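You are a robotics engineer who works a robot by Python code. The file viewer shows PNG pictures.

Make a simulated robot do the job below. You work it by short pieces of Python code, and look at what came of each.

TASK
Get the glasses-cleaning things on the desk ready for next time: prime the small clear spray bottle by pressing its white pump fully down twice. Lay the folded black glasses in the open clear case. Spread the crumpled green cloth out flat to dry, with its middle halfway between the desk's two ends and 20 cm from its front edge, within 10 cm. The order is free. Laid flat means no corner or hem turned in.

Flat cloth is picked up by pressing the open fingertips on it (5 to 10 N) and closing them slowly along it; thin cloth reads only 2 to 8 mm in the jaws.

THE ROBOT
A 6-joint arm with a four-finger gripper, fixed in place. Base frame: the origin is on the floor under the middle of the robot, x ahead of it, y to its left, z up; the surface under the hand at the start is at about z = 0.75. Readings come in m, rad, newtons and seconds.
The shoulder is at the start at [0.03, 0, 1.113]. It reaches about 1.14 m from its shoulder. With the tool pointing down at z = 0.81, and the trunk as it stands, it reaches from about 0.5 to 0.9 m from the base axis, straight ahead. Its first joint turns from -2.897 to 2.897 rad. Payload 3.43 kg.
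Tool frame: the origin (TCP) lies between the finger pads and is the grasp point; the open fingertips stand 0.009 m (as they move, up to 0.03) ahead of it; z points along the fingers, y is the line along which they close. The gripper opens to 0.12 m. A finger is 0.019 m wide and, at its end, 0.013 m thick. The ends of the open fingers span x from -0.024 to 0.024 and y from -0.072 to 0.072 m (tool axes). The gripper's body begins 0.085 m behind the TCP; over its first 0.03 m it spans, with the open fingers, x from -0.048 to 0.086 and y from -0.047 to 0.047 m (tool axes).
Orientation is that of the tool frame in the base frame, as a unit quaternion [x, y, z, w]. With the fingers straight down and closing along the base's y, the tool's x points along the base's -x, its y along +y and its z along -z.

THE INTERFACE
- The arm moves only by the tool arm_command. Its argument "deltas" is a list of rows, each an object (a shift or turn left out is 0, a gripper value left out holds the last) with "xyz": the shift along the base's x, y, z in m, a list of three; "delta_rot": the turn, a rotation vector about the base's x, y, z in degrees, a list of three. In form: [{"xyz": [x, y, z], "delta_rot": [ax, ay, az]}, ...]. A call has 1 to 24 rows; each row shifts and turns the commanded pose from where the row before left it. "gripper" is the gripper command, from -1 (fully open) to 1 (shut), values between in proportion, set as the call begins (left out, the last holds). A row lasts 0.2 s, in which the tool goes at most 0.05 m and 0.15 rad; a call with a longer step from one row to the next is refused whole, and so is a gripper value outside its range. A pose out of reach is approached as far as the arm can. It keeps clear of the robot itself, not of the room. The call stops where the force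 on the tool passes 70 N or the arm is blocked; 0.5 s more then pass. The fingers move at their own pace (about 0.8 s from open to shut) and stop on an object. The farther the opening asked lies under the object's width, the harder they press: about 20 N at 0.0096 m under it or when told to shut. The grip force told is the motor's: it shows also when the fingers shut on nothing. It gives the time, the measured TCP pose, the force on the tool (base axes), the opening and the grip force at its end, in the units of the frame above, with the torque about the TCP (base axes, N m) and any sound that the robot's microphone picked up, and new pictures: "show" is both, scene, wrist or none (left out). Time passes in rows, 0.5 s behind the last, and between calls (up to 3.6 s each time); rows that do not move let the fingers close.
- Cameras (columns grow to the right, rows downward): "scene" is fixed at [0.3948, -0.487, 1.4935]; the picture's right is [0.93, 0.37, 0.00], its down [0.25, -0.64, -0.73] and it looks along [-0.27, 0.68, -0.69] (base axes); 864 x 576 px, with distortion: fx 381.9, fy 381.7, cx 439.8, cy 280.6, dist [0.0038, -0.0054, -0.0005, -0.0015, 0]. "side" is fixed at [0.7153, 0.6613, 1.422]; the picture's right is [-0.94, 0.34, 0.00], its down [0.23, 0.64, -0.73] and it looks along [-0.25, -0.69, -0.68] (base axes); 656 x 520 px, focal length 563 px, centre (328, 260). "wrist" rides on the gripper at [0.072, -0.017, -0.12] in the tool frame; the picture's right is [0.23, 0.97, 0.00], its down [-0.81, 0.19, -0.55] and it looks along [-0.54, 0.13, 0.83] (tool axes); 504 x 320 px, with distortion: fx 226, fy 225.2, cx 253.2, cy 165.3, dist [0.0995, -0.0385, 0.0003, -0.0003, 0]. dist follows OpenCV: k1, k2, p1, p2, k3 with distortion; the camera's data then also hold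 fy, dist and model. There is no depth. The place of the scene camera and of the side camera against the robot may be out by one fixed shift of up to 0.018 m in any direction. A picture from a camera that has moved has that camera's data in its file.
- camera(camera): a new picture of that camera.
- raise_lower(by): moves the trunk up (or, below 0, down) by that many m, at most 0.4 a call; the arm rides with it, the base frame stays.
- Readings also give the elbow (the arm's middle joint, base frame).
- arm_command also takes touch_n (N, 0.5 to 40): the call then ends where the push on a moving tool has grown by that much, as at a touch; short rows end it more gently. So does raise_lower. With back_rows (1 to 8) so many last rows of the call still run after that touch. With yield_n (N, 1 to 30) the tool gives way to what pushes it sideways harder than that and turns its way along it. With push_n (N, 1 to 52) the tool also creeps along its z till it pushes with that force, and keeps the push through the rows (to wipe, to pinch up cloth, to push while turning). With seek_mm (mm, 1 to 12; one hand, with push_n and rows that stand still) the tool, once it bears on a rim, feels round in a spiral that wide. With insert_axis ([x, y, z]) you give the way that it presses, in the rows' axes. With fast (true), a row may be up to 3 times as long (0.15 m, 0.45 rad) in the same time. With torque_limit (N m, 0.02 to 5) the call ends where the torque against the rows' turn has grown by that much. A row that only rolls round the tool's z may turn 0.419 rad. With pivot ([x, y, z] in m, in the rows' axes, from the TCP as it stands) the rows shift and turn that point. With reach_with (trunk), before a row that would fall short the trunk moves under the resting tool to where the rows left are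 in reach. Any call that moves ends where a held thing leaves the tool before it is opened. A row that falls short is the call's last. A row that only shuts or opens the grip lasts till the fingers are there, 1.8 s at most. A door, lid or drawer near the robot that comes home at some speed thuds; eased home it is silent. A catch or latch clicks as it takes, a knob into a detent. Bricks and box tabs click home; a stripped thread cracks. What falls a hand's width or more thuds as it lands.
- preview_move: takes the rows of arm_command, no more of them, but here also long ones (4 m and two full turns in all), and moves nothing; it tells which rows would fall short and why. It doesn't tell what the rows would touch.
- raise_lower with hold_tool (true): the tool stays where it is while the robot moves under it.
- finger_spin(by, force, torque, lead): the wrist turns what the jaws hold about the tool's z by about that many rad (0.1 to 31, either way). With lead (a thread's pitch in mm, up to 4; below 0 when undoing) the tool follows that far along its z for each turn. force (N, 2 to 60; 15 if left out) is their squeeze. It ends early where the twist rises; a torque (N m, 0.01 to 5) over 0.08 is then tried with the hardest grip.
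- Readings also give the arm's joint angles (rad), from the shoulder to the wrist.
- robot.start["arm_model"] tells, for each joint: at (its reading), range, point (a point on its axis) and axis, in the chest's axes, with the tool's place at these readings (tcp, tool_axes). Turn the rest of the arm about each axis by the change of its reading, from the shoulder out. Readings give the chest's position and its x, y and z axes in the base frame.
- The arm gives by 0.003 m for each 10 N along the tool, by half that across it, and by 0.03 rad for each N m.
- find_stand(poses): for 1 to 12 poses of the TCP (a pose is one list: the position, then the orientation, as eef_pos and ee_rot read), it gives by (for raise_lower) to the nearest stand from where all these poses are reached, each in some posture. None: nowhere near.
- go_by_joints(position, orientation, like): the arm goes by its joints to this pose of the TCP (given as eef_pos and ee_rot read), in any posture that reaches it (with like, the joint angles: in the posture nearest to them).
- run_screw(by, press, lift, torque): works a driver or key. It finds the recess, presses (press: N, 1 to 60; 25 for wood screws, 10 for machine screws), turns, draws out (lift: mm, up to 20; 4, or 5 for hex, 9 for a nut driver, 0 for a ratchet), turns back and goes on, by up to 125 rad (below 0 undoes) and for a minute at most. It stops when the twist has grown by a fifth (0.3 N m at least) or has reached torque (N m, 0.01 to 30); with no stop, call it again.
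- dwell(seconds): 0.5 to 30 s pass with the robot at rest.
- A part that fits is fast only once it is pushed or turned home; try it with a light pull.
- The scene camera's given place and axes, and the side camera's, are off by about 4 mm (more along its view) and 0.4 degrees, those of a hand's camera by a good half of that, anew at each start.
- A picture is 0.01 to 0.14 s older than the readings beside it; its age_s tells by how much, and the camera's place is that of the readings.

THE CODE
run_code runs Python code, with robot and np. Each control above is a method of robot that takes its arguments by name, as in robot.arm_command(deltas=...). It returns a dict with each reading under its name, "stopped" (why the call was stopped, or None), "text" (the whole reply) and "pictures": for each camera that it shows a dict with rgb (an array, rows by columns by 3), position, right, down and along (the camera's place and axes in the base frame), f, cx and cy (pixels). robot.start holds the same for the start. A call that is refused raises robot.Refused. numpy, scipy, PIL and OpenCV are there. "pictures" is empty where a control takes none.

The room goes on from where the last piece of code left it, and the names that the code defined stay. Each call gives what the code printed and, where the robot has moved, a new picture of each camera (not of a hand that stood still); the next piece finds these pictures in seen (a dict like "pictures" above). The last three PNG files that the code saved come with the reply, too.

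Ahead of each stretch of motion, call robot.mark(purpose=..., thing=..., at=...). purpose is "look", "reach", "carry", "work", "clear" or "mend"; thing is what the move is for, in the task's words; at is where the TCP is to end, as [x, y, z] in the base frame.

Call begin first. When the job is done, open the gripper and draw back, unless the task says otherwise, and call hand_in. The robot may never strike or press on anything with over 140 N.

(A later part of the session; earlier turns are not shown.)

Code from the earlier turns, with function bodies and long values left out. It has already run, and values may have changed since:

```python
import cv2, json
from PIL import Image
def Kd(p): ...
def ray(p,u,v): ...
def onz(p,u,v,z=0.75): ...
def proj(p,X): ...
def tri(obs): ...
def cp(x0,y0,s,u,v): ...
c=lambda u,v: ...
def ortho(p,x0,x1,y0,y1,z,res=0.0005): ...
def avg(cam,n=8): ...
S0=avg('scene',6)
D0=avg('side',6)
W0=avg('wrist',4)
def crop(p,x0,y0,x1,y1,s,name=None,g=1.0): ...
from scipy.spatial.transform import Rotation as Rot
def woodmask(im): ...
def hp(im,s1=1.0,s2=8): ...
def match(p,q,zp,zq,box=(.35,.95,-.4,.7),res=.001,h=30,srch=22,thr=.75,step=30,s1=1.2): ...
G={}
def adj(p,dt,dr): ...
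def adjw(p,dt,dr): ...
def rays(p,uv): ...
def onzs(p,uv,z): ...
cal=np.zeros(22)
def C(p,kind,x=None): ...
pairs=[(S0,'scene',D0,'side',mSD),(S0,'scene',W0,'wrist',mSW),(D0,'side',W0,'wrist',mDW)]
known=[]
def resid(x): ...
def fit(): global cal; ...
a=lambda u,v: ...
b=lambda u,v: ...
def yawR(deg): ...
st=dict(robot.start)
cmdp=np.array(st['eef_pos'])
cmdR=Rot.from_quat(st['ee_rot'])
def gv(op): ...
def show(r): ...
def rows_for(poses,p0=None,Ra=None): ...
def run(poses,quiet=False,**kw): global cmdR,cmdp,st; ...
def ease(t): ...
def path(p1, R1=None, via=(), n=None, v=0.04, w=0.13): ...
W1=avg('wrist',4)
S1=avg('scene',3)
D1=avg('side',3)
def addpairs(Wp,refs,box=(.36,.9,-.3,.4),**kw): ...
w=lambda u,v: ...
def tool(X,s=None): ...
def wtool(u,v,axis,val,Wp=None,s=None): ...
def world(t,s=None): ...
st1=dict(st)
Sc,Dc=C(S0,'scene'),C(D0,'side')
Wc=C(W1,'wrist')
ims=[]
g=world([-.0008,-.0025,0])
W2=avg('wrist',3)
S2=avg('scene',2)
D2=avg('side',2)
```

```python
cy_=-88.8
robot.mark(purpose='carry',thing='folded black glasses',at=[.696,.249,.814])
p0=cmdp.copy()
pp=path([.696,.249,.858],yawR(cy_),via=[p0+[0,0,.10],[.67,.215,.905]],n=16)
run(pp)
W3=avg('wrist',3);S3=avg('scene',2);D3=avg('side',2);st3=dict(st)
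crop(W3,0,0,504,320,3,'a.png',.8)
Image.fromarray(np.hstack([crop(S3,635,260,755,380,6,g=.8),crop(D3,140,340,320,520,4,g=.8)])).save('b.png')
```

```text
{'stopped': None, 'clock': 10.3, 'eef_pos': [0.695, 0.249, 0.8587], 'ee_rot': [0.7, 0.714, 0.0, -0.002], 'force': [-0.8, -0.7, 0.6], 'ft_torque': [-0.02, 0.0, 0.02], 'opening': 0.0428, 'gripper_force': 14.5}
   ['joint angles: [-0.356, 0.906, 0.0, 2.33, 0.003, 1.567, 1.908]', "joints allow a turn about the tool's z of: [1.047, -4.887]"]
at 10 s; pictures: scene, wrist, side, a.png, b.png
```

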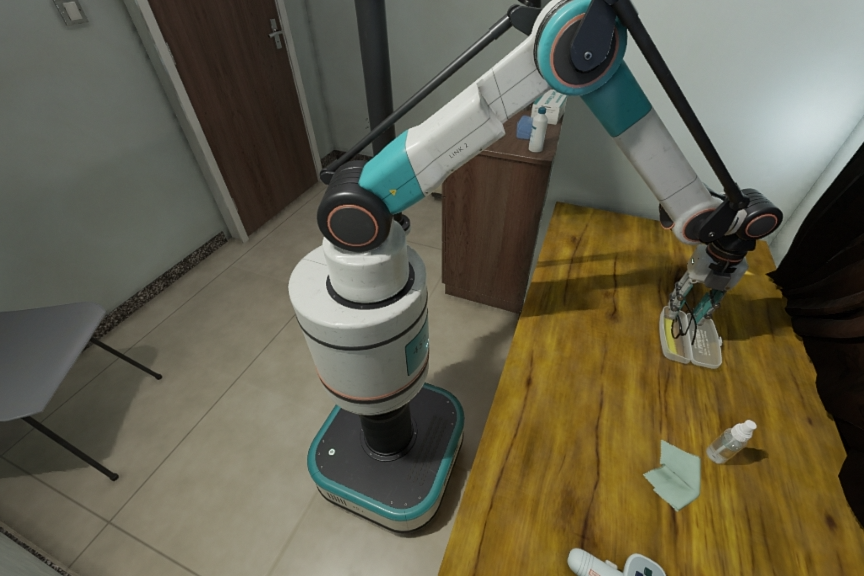

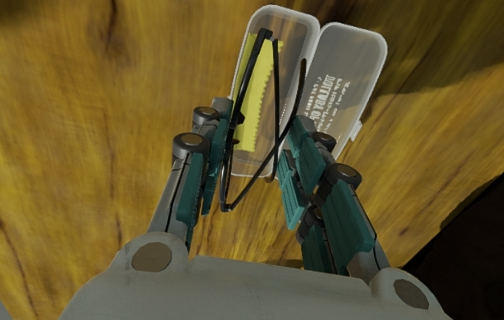

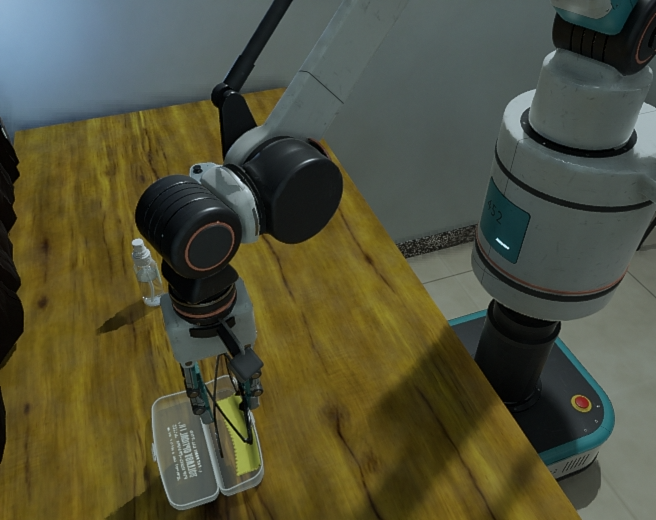

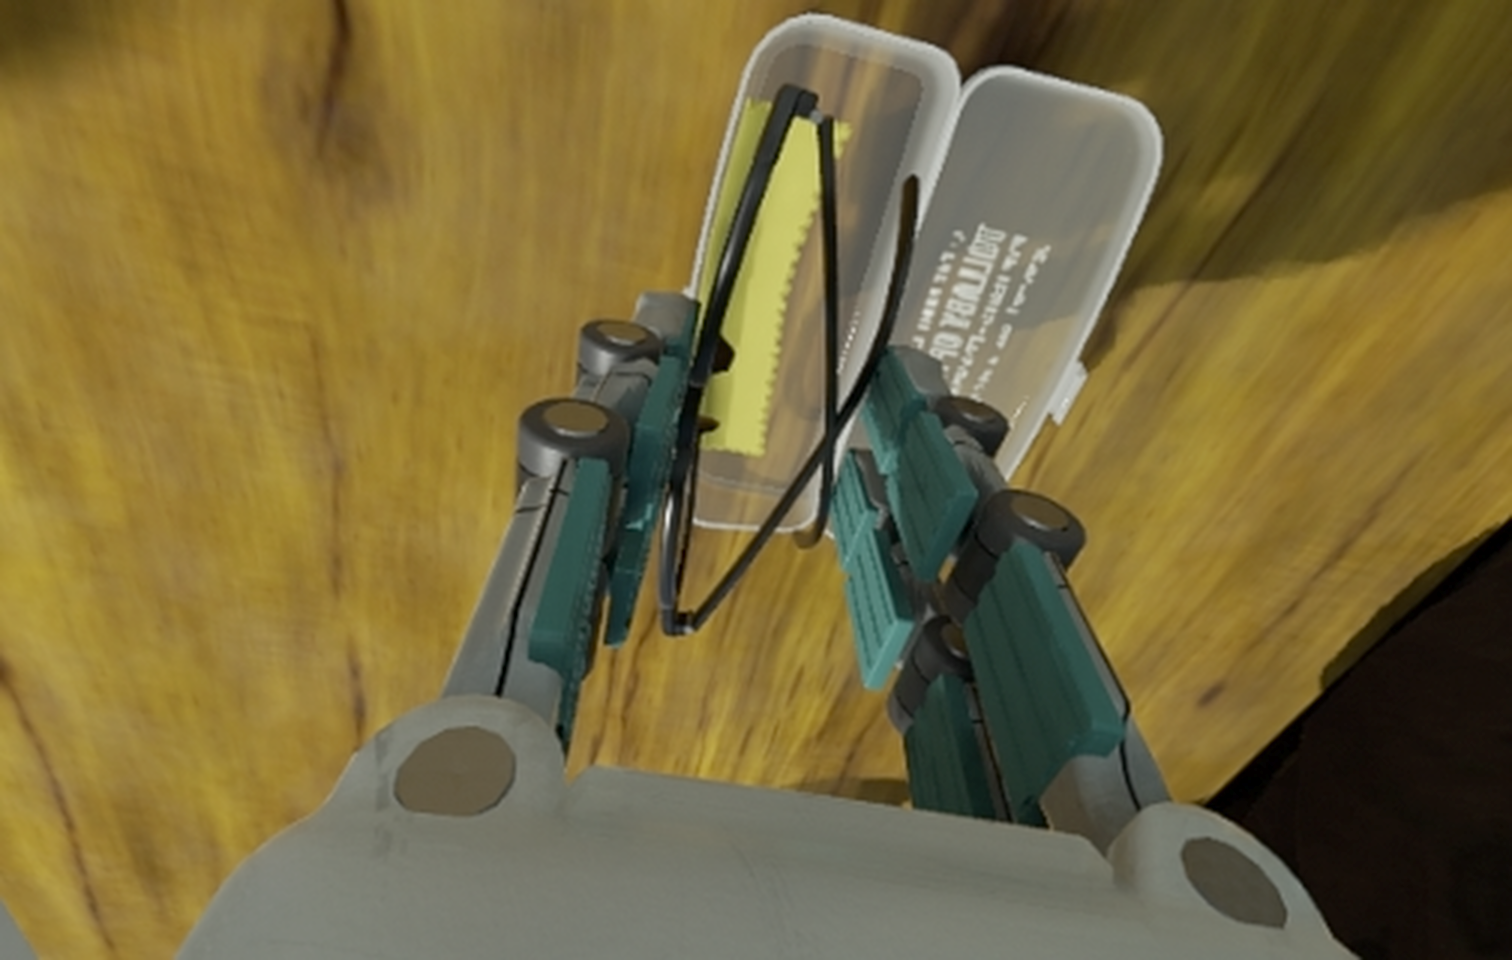

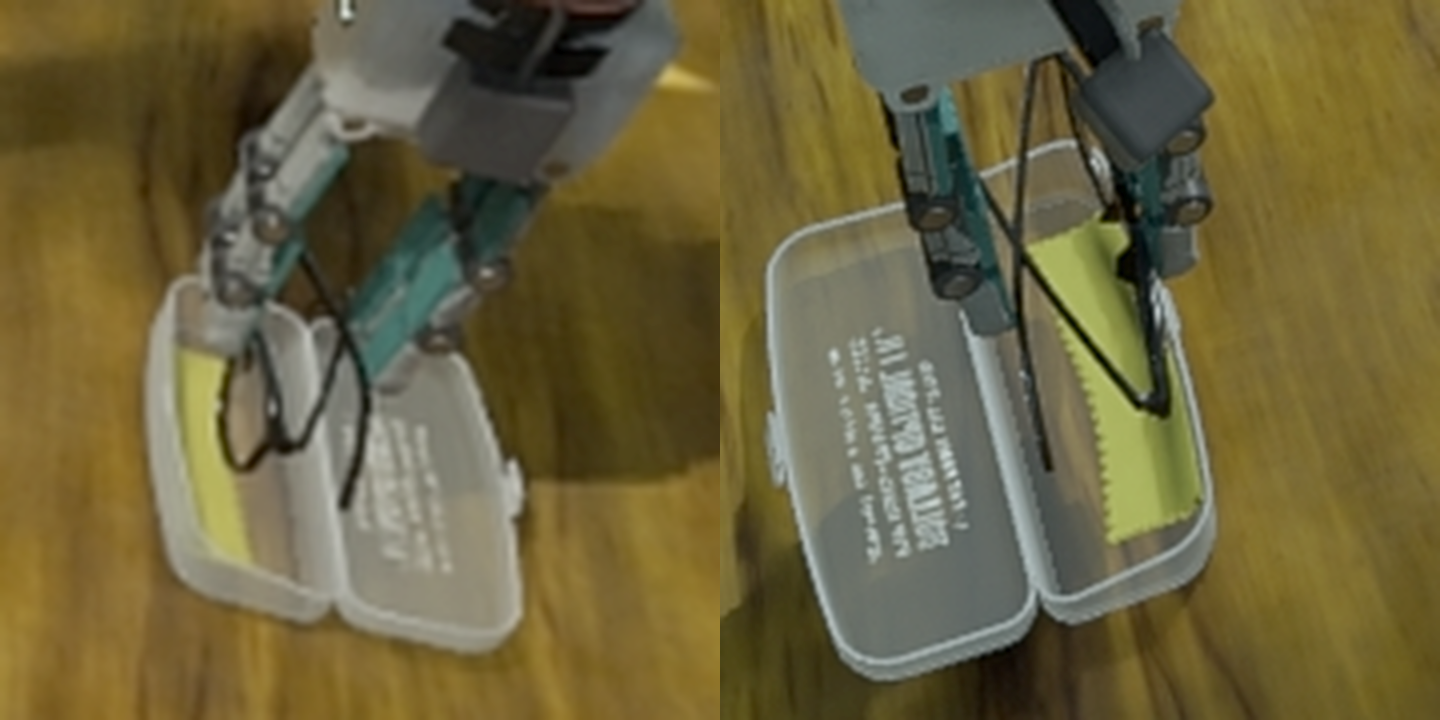

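```python
addpairs(W3,[(S3,'scene'),(D3,'side')],box=(.40,.98,-.1,.45))
fit()
Wc=C(W3,'wrist');Sc=C(S3,'scene');Dc=C(D3,'side')
s_=lambda u,v:(Sc,*cp(635,260,6,u,v));d_=lambda u,v:(Dc,*cp(140,340,4,u-720,v))
H={}
for n,o in dict(hL=[d_(1156,408),w(798,100)],hR=[s_(280,448),w(678,628)],cross=[s_(342,325),d_(1020,250),w(832,432)],tipL=[d_(1048,468),w(912,180)],tipR=[s_(346,505),w(800,540)]).items():
    H[n]=tri(o);print(n,H[n],tool(H[n][0]))
ims=[]
for z in (.751,.767,.781):
    im=ortho(Wc,.655,.745,.16,.34,z,.00025).copy()
    for n in H:
        X=H[n][0];cv2.circle(im,(int((.34-X[1])/.00025),int((.745-X[0])/.00025)),8,(255,0,0),2)
    X=world([0,-.0215,0]);cv2.circle(im,(int((.34-X[1])/.00025),int((.745-X[0])/.00025)),3,(255,0,0),2)
    ims.append(im)
Image.fromarray(np.vstack(ims)).save('a.png')
```

```text
scene 87 [ 0.0005 -0.0016  0.    ] [0.0012 0.0011 0.    ]
side 64 [ 0.0003 -0.0014  0.    ] [0.001  0.0007 0.    ]
shift [-0.0068 -0.0119 -0.0087] S [-0.0023  0.0019 -0.0028  0.0017  0.0022 -0.0112] D [ 0.0017 -0.003   0.0021  0.0013 -0.0019 -0.0067] W [-0.0025 -0.0015  0.0003 -0.0062 -0.0004  0.0045] z 0.7498147913765209 rms 0.33515837629016454
hL (array([0.6838, 0.3116, 0.8326]), [0.0001, 0.0001]) [ 0.0627 -0.0099  0.0263]
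hR (array([0.6847, 0.1765, 0.8344]), [0.0015, 0.0015]) [-0.0723 -0.0117  0.0242]
cross (array([0.7094, 0.2493, 0.835 ]), [0.0005, 0.0001, 0.0006]) [-0.0001  0.0145  0.0237]
tipL (array([0.7165, 0.3009, 0.8005]), [0.0001, 0.0001]) [0.0513 0.0227 0.0583]
tipR (array([0.7202, 0.1912, 0.8003]), [0.0005, 0.0005]) [-0.0585  0.0242  0.0581]
at 10 s; pictures: a.png
```

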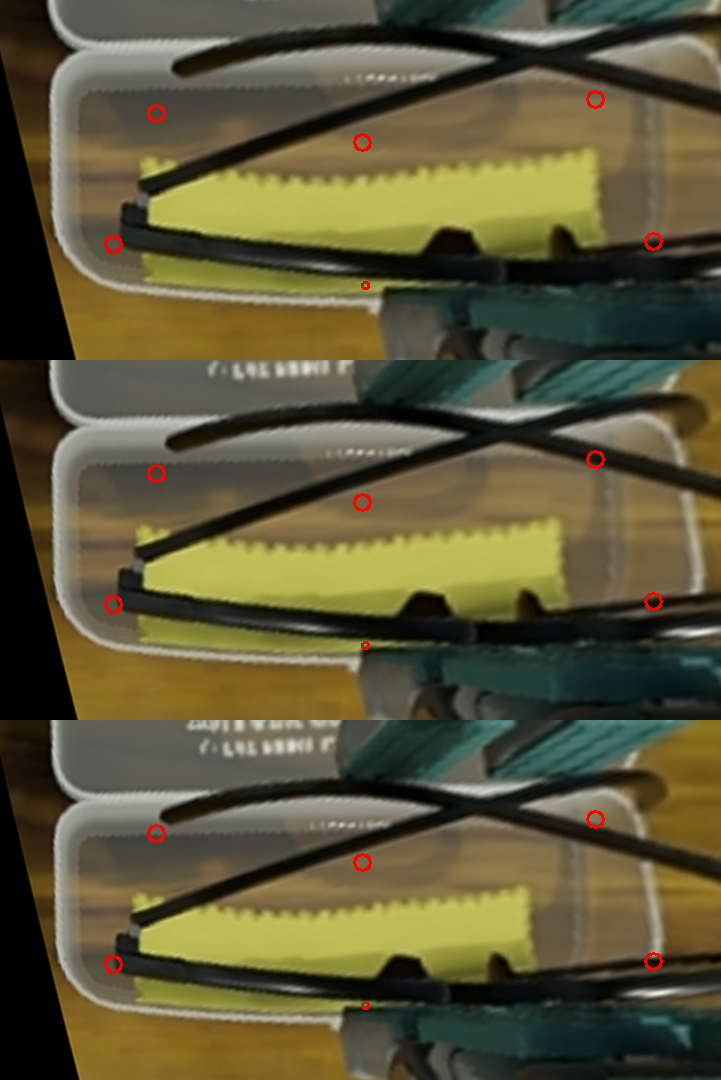

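```python
robot.mark(purpose='carry',thing='folded black glasses',at=[.696,.254,.813])
pp=path([.6965,.254,.809],via=[[.6965,.2545,.85],[.6965,.254,.845]],n=12)
run(pp,touch_n=2.0)
W4=avg('wrist',3);S4=avg('scene',2);D4=avg('side',2)
crop(W4,0,0,504,320,3,'a.png',.8)
Image.fromarray(np.hstack([crop(S4,635,260,755,380,6,g=.8),crop(D4,140,340,320,520,4,g=.8)])).save('b.png')
```

```text
{'stopped': "stopped in row 12: the force on the tool changed by as much as was asked; the commanded pose now lies on the row's line, as far along as the tool got", 'clock': 13.3, 'eef_pos': [0.6953, 0.2519, 0.8129], 'ee_rot': [0.7, 0.714, 0.0, -0.001], 'force': [0.8, 0.1, 1.9], 'ft_torque': [0.06, 0.05, 0.02], 'opening': 0.0434, 'gripper_force': 19.8}
   ['joint angles: [-0.363, 0.988, 0.0, 2.395, 0.002, 1.569, 1.911]', "joints allow a turn about the tool's z of: [1.047, -4.887]", "stopped in row 12: the force on the tool changed by as much as was asked; the commanded pose now lies on the row's line, as far along as the tool got"]
at 13 s; pictures: scene, wrist, side, a.png, b.png
```

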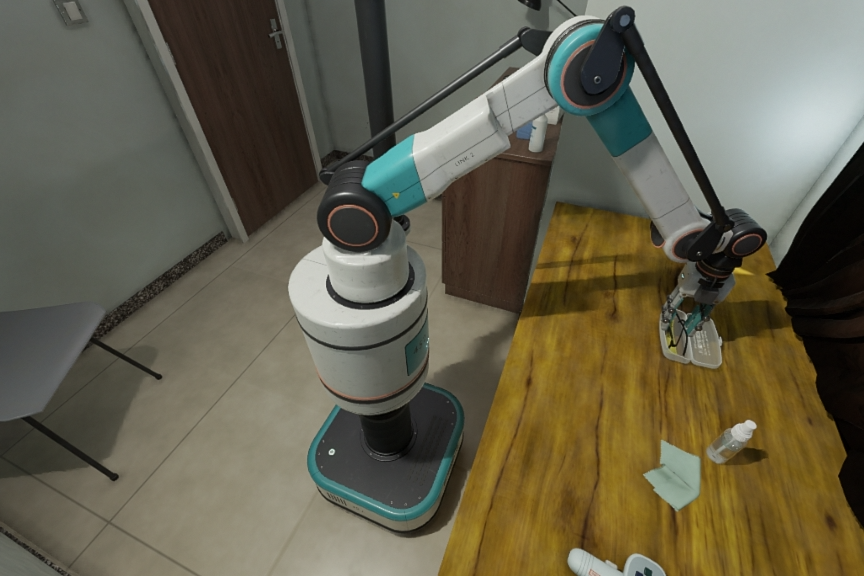

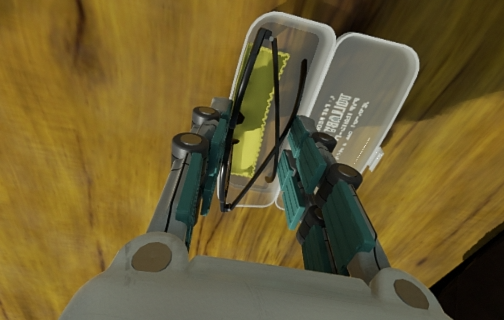

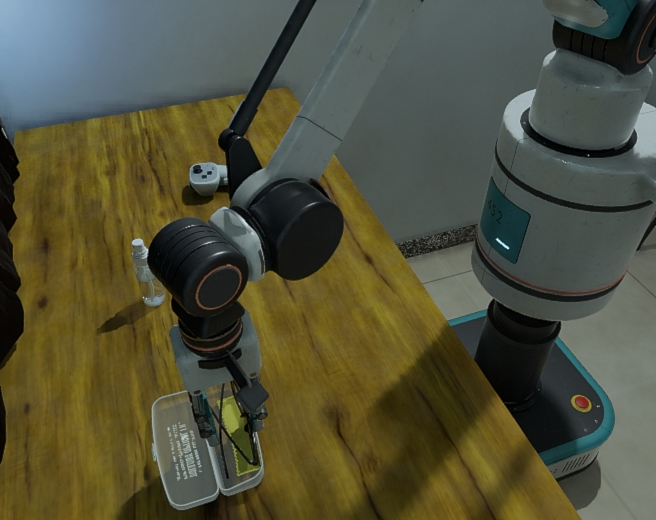

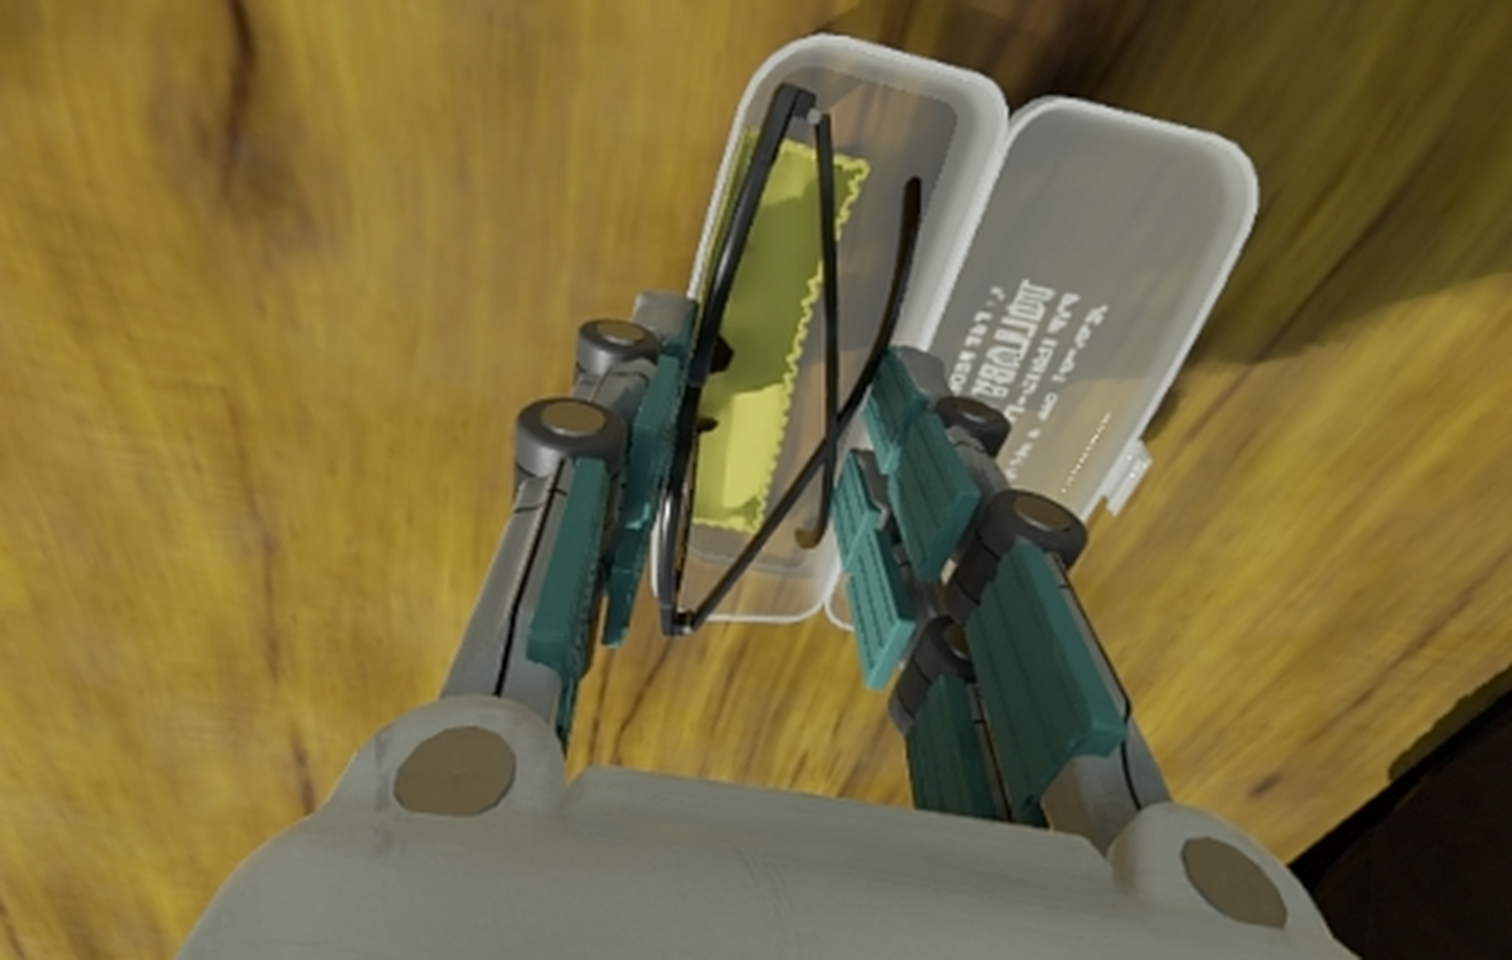

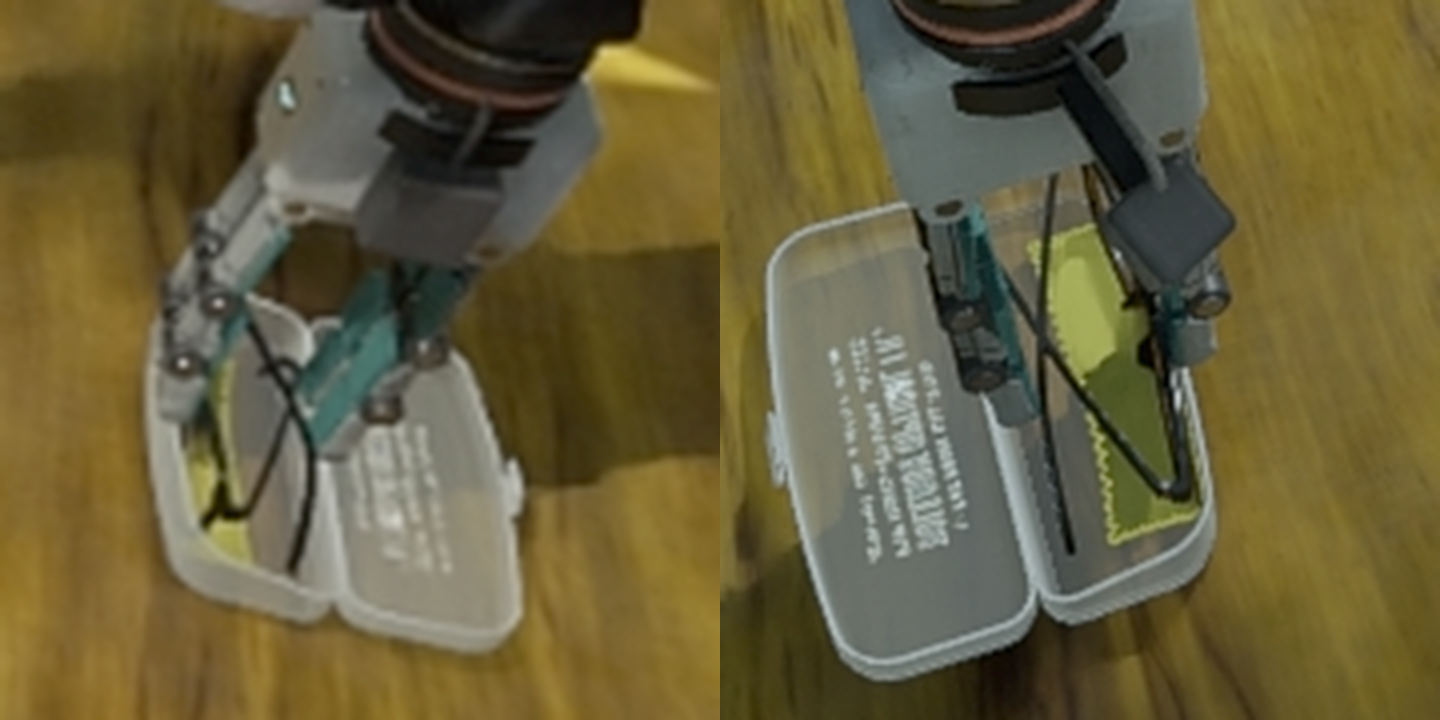

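```python
Sc,Dc=C(S0,'scene'),C(D0,'side')
pump,e=tri([(Sc,*cp(570,290,5,904,672)),(Dc,*cp(110,210,5,137,160))]);print(pump,e)
print(tri([(Sc,*cp(570,290,5,735,825)),(Dc,*cp(110,210,5,220,450))]))
p0=cmdp.copy()
robot.mark(purpose='clear',thing='folded black glasses',at=[float(p0[0]),float(p0[1]),.87])
run([(p0+[0,0,.0005],cmdR),(p0+[0,0,.001],cmdR),(p0+[0,0,.0015],cmdR)]+[(p0+[0,0,z],cmdR) for z in(.004,.012,.026,.043,.057)],gripper=gv(.06))
W5=avg('wrist',2);D5=avg('side',2);S5=avg('scene',2)
Image.fromarray(np.hstack([crop(S5,635,260,755,380,6,g=.8),crop(D5,140,340,320,520,4,g=.8)])).save('b.png')
```

```text
[ 0.7604 -0.0315  0.8732] [0.0001, 0.0001]
(array([ 0.763 , -0.0302,  0.7514]), [0.0007, 0.0007])
{'stopped': None, 'clock': 15.8, 'eef_pos': [0.6973, 0.2545, 0.8698], 'ee_rot': [0.7, 0.714, -0.001, -0.001], 'force': [0.1, 0.4, 0.3], 'ft_torque': [0.01, -0.01, -0.05], 'opening': 0.0596, 'gripper_force': 0.0}
   ['joint angles: [-0.363, 0.895, 0.0, 2.304, 0.0, 1.571, 1.913]', "joints allow a turn about the tool's z of: [1.047, -4.887]"]
at 16 s; pictures: scene, wrist, side, b.png
```

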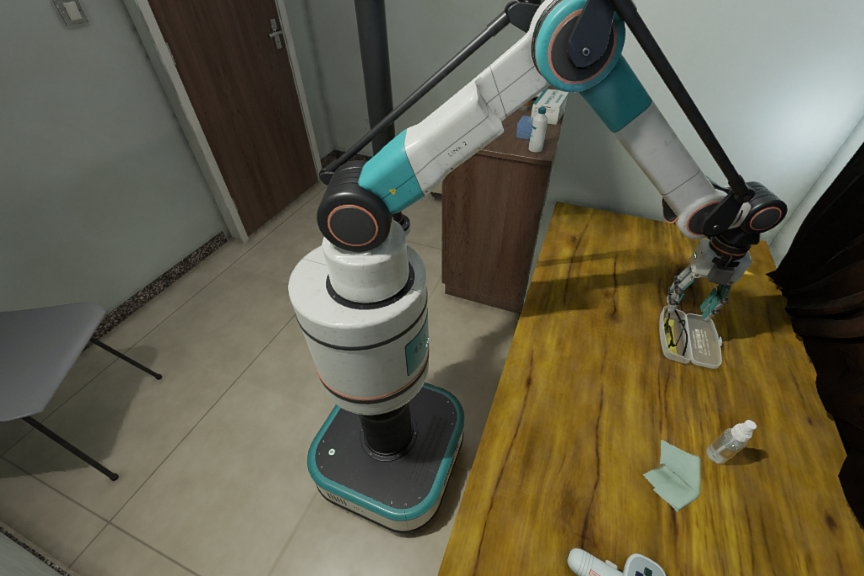

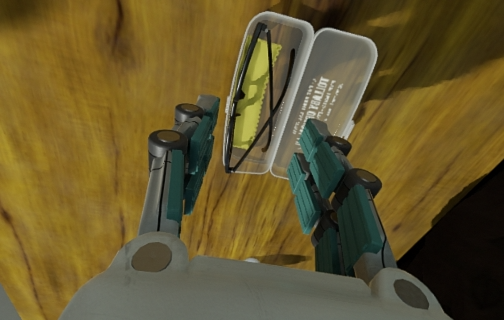

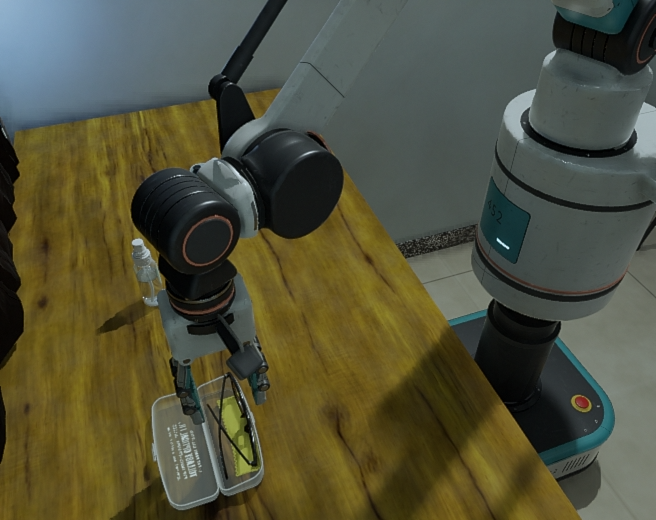

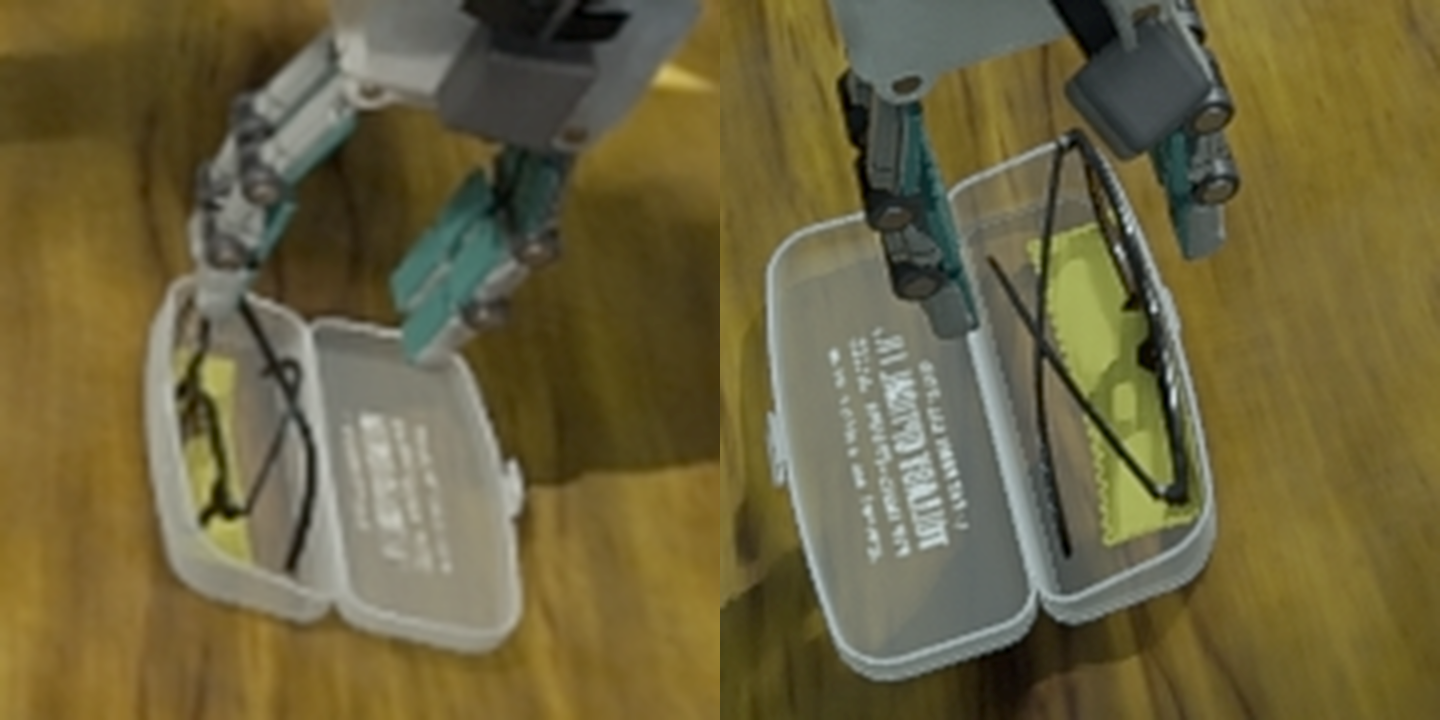

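```python
Rp=yawR(-60)
tp=pump+np.array([.001,.0005,0])-Rp.apply([.0145,0,0]);tp[2]=.928
robot.mark(purpose='reach',thing='white pump of the spray bottle',at=[float(tp[0]),float(tp[1]),.903])
run(path(tp,Rp,via=[cmdp+[0.005,-.02,.07],tp+[-.01,.05,.05]]),gripper=1.0)
W6=avg('wrist',4);D6=avg('side',3);S6=avg('scene',3);st6=dict(st)
crop(W6,90,0,370,200,5,'a.png')
Image.fromarray(np.hstack([crop(S6,700,370,800,470,7,g=.8),crop(D6,85,190,185,290,7,g=.8)])).save('b.png')
```

```text
{'stopped': None, 'clock': 18.9, 'eef_pos': [0.7688, -0.0432, 0.9282], 'ee_rot': [0.5, 0.866, 0.0, -0.002], 'force': [-0.7, -1.1, 0.7], 'ft_torque': [0.0, -0.01, 0.0], 'opening': 0.0, 'gripper_force': 15.9}
   ['joint angles: [0.059, 0.857, 0.0, 2.149, 0.003, 1.569, 0.988]', "joints allow a turn about the tool's z of: [1.92, -3.84]"]
at 19 s; pictures: scene, wrist, side, a.png, b.png
```

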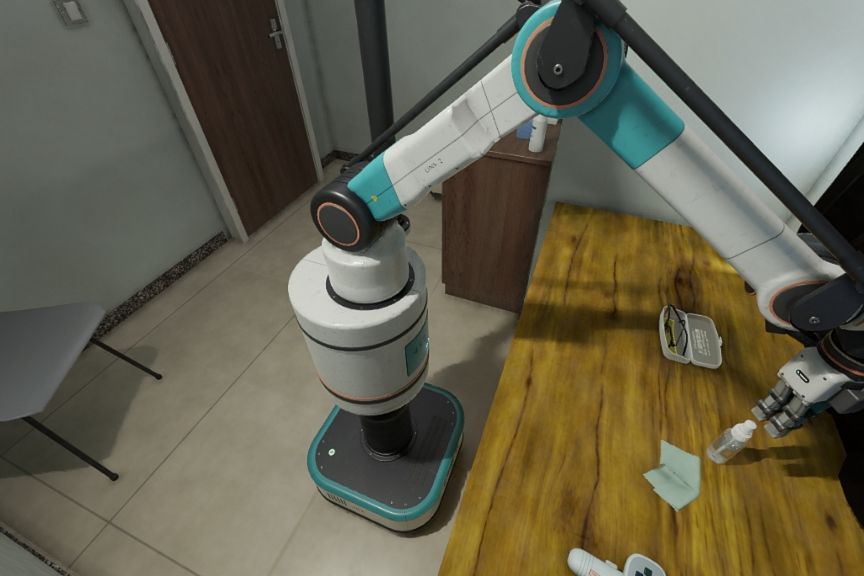

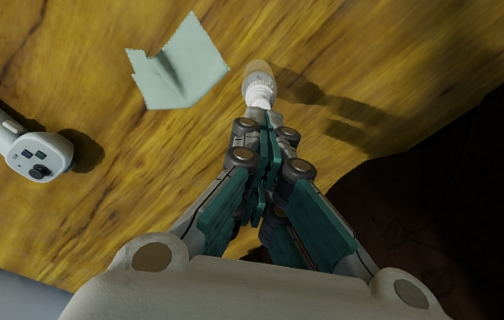

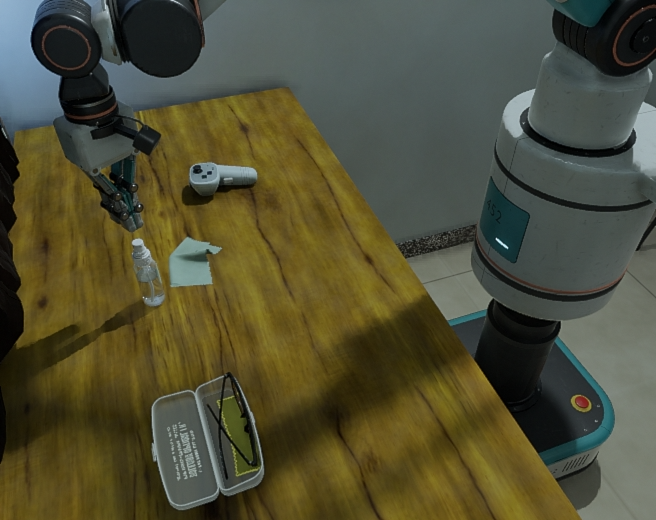

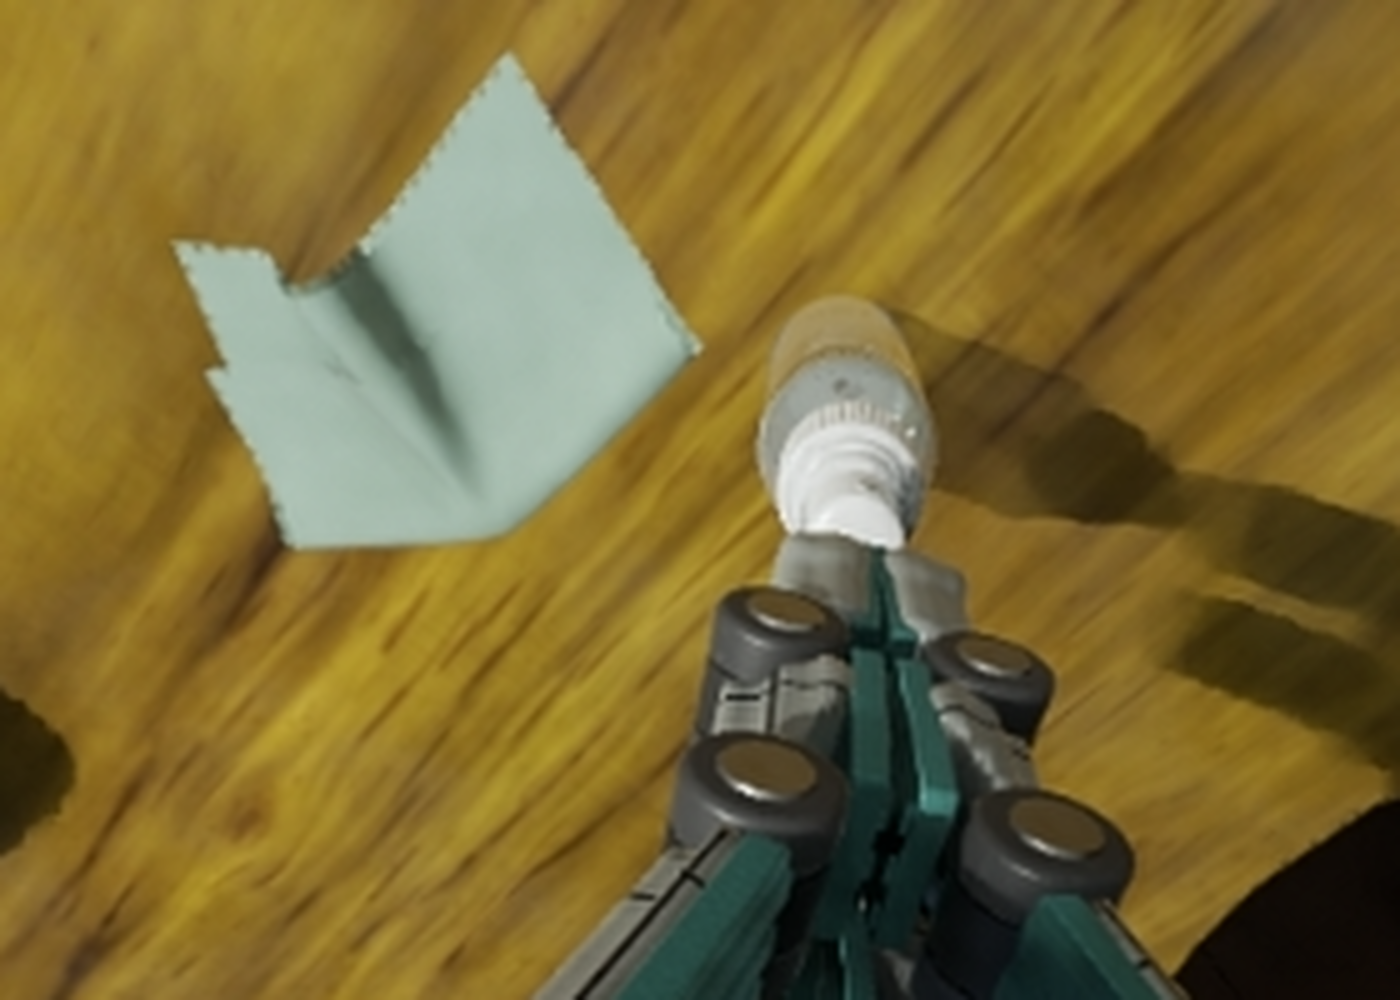

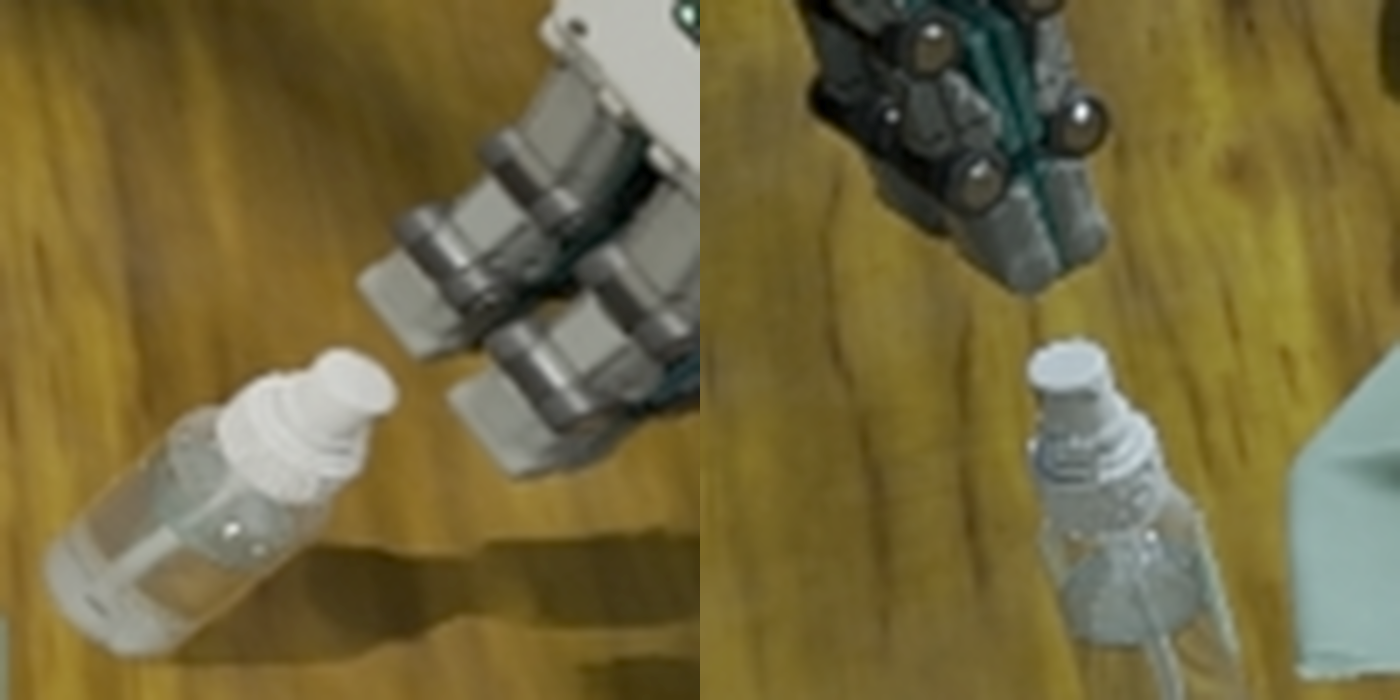

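```python
addpairs(W6,[(S6,'scene'),(D6,'side')],box=(.5,.98,-.35,.2))
fit()
Wc=C(W6,'wrist');Sc=C(S6,'scene');Dc=C(D6,'side')
s_=lambda u,v:(Sc,*cp(700,370,7,u,v));d_=lambda u,v:(Dc,*cp(85,190,7,u-700,v));w_=lambda u,v:(Wc,*cp(90,0,5,u,v))
X,e=tri([s_(357,381),d_(1067,366),w_(855,537)]);print('pump',X,e,tool(X))
X2,e=tri([s_(357,381),d_(1067,366)]);print('pump',X2,e,tool(X2))
print('wrist only: far edge',wtool(*cp(90,0,5,860,492),2,.055),'left',wtool(*cp(90,0,5,806,532),2,.055),'right',wtool(*cp(90,0,5,904,540),2,.055))
print('tip seam',wtool(*cp(90,0,5,879,549),0,.0235))
X3,e=tri([d_(1062,272),w_(879,549)]);print(tool(X3),e)
X3,e=tri([s_(357,280),d_(1108,245),w_(788,537)]);print(tool(X3),e)
Image.fromarray(np.hstack([ortho(p,.61,.75,-.18,-.02,.752,.00035) for p in (Sc,Dc,Wc)])).save('a.png')
im=ortho(Wc,.61,.75,-.18,-.02,.752,.00016).astype(float)[...,1]
Image.fromarray(np.clip((im-165)*6,0,255).astype(np.uint8)).save('b.png')
```

```text
scene 27 [ 0.0023 -0.0005  0.    ] [0.0003 0.0005 0.    ]
side 55 [ 0.0024 -0.0009  0.    ] [0.0004 0.0009 0.    ]
shift [-0.0069 -0.0116 -0.0054] S [ 0.      0.     -0.0024  0.0004  0.0027 -0.0076] D [-0.0006 -0.001   0.0019  0.0015 -0.0035 -0.0028] W [-0.0024 -0.0016 -0.001  -0.006   0.0012  0.0016] z 0.7502123006696805 rms 0.4083229251652614
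pump [ 0.762  -0.0306  0.8741] [0.0003, 0.0003, 0.0004] [0.0142 0.0005 0.0542]
pump [ 0.7619 -0.0309  0.8741] [0.0001, 0.0001] [0.0139 0.0002 0.0541]
wrist only: far edge [ 0.0213 -0.0001  0.055 ] left [ 0.0132 -0.0069  0.055 ] right [0.0155 0.0086 0.055 ]
tip seam [0.0235 0.0009 0.0248]
[0.0244 0.0004 0.0228] [0.0003, 0.0003]
[ 0.0242 -0.0112  0.0223] [0.0005, 0.0007, 0.0009]
at 19 s; pictures: a.png, b.png
```

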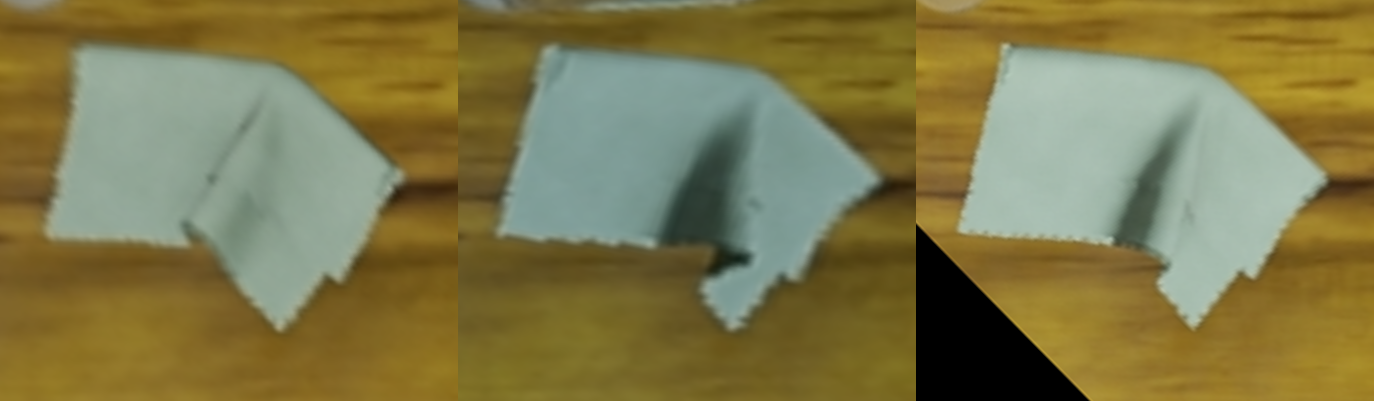

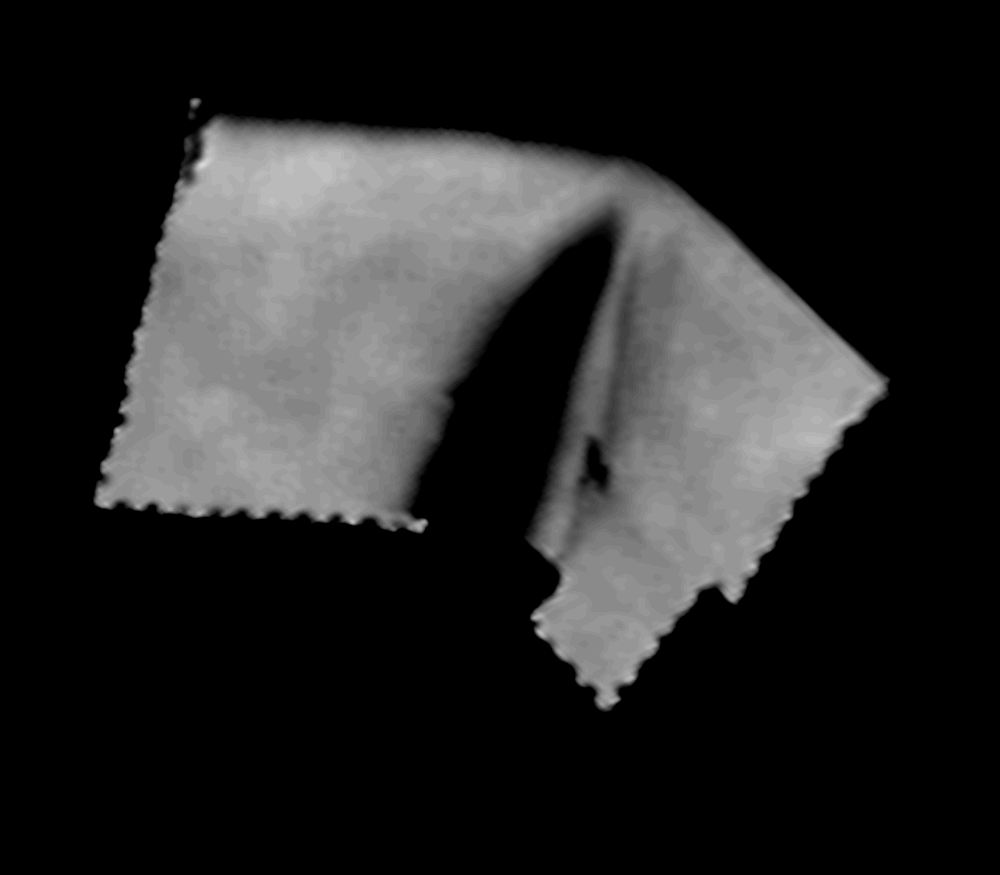

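```python
def run(poses,quiet=False,**kw):
    global st,cmdp,cmdR
    p0=cmdp.copy()
    st=robot.arm_command(deltas=rows_for(poses),**kw)
    m=np.array(st['eef_pos'])
    if st['stopped']:
        best=None;a_=p0
        for q,Q in poses:
            q=np.array(q,float);d=q-a_;t=np.clip((m-a_)@d/max(d@d,1e-12),0,1);c_=a_+t*d;e=np.linalg.norm(c_-m)
            if best is None or e<best[0]: best=(e,c_,Q)
            a_=q
        cmdp=best[1];cmdR=best[2]
    else:
        cmdp=np.array(poses[-1][0],float);cmdR=poses[-1][1]
        if 'push_n' in kw: cmdp[2]=m[2]
    if not quiet: show(st)
    return st
def line(p1,n,R1=None):
    R1=cmdR if R1 is None else R1;rv=(R1*cmdR.inv()).as_rotvec()
    return [(cmdp+(np.array(p1)-cmdp)*i/n,Rot.from_rotvec(rv*i/n)*cmdR) for i in range(1,n+1)]
def bpic():
    return np.hstack([crop(avg('scene',2),700,390,790,470,6,g=.8),crop(avg('side',2),100,210,180,290,6,g=.8)])
robot.mark(purpose='work',thing='white pump of the spray bottle',at=[float(tp[0]),float(tp[1]),.89])
run(line([tp[0],tp[1],.892],9),touch_n=2.0)
i1=bpic()
Image.fromarray(i1).save('a.png')
```

```text
{'stopped': "stopped in row 9: the force on the tool changed by as much as was asked; the commanded pose now lies on the row's line, as far along as the tool got", 'clock': 21.2, 'eef_pos': [0.7689, -0.043, 0.9008], 'ee_rot': [0.5, 0.866, 0.001, -0.001], 'force': [1.3, 0.6, 0.8], 'ft_torque': [0.04, 0.01, -0.02], 'opening': 0.0, 'gripper_force': 13.0}
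   ['joint angles: [0.059, 0.897, 0.0, 2.196, 0.003, 1.569, 0.988]', "joints allow a turn about the tool's z of: [1.92, -3.84]", "stopped in row 9: the force on the tool changed by as much as was asked; the commanded pose now lies on the row's line, as far along as the tool got"]
at 21 s; pictures: scene, wrist, side, a.png
```

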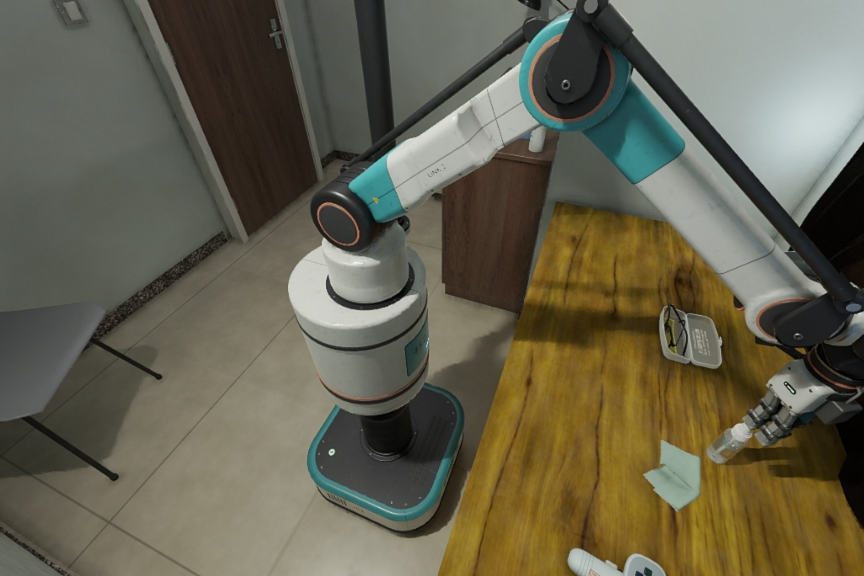

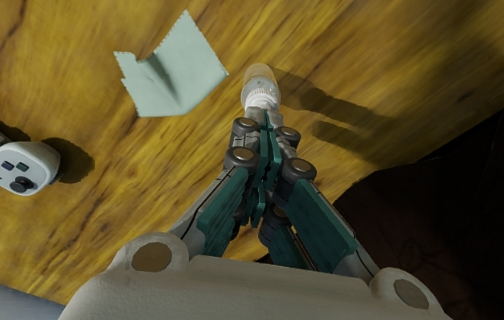

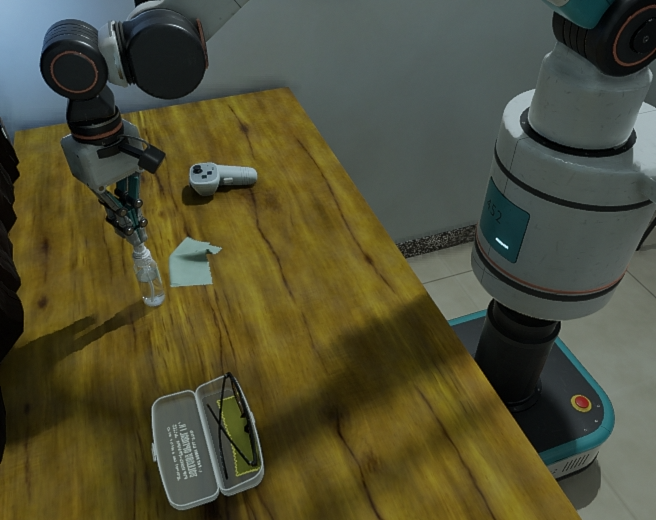

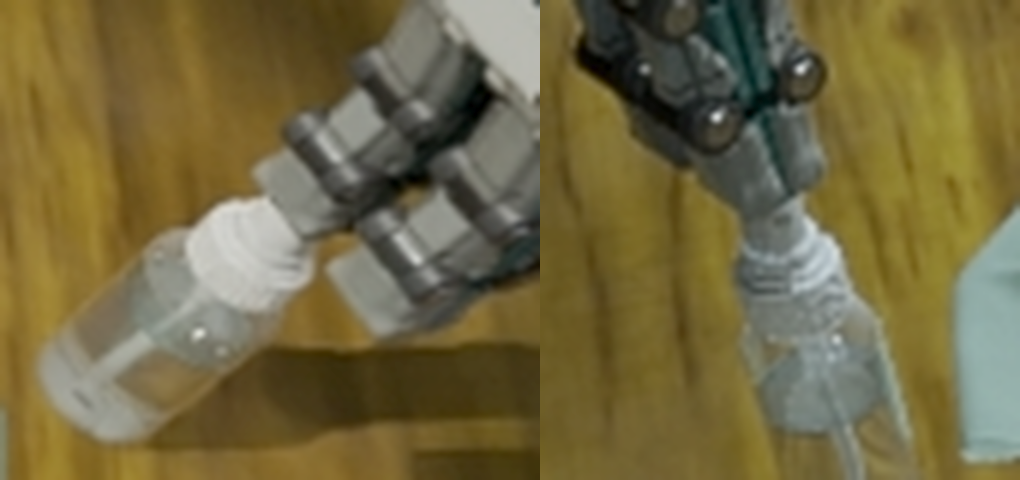

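```python
z_top=st['eef_pos'][2]
run(line([tp[0],tp[1],z_top-.010],6),touch_n=20.0)
i2=bpic();print(cmdp)
Image.fromarray(np.vstack([i1,i2])).save('a.png')
```

```text
{'stopped': None, 'clock': 22.7, 'eef_pos': [0.7697, -0.0425, 0.8957], 'ee_rot': [0.5, 0.866, 0.001, -0.003], 'force': [0.9, 0.4, 10.4], 'ft_torque': [0.11, 0.02, -0.02], 'opening': 0.0, 'gripper_force': 13.1}
   ['joint angles: [0.061, 0.909, 0.0, 2.204, 0.005, 1.571, 0.986]', "joints allow a turn about the tool's z of: [1.92, -3.84]", 'heard: click']
[ 0.7686 -0.0436  0.8908]
at 23 s; pictures: scene, wrist, side, a.png
```

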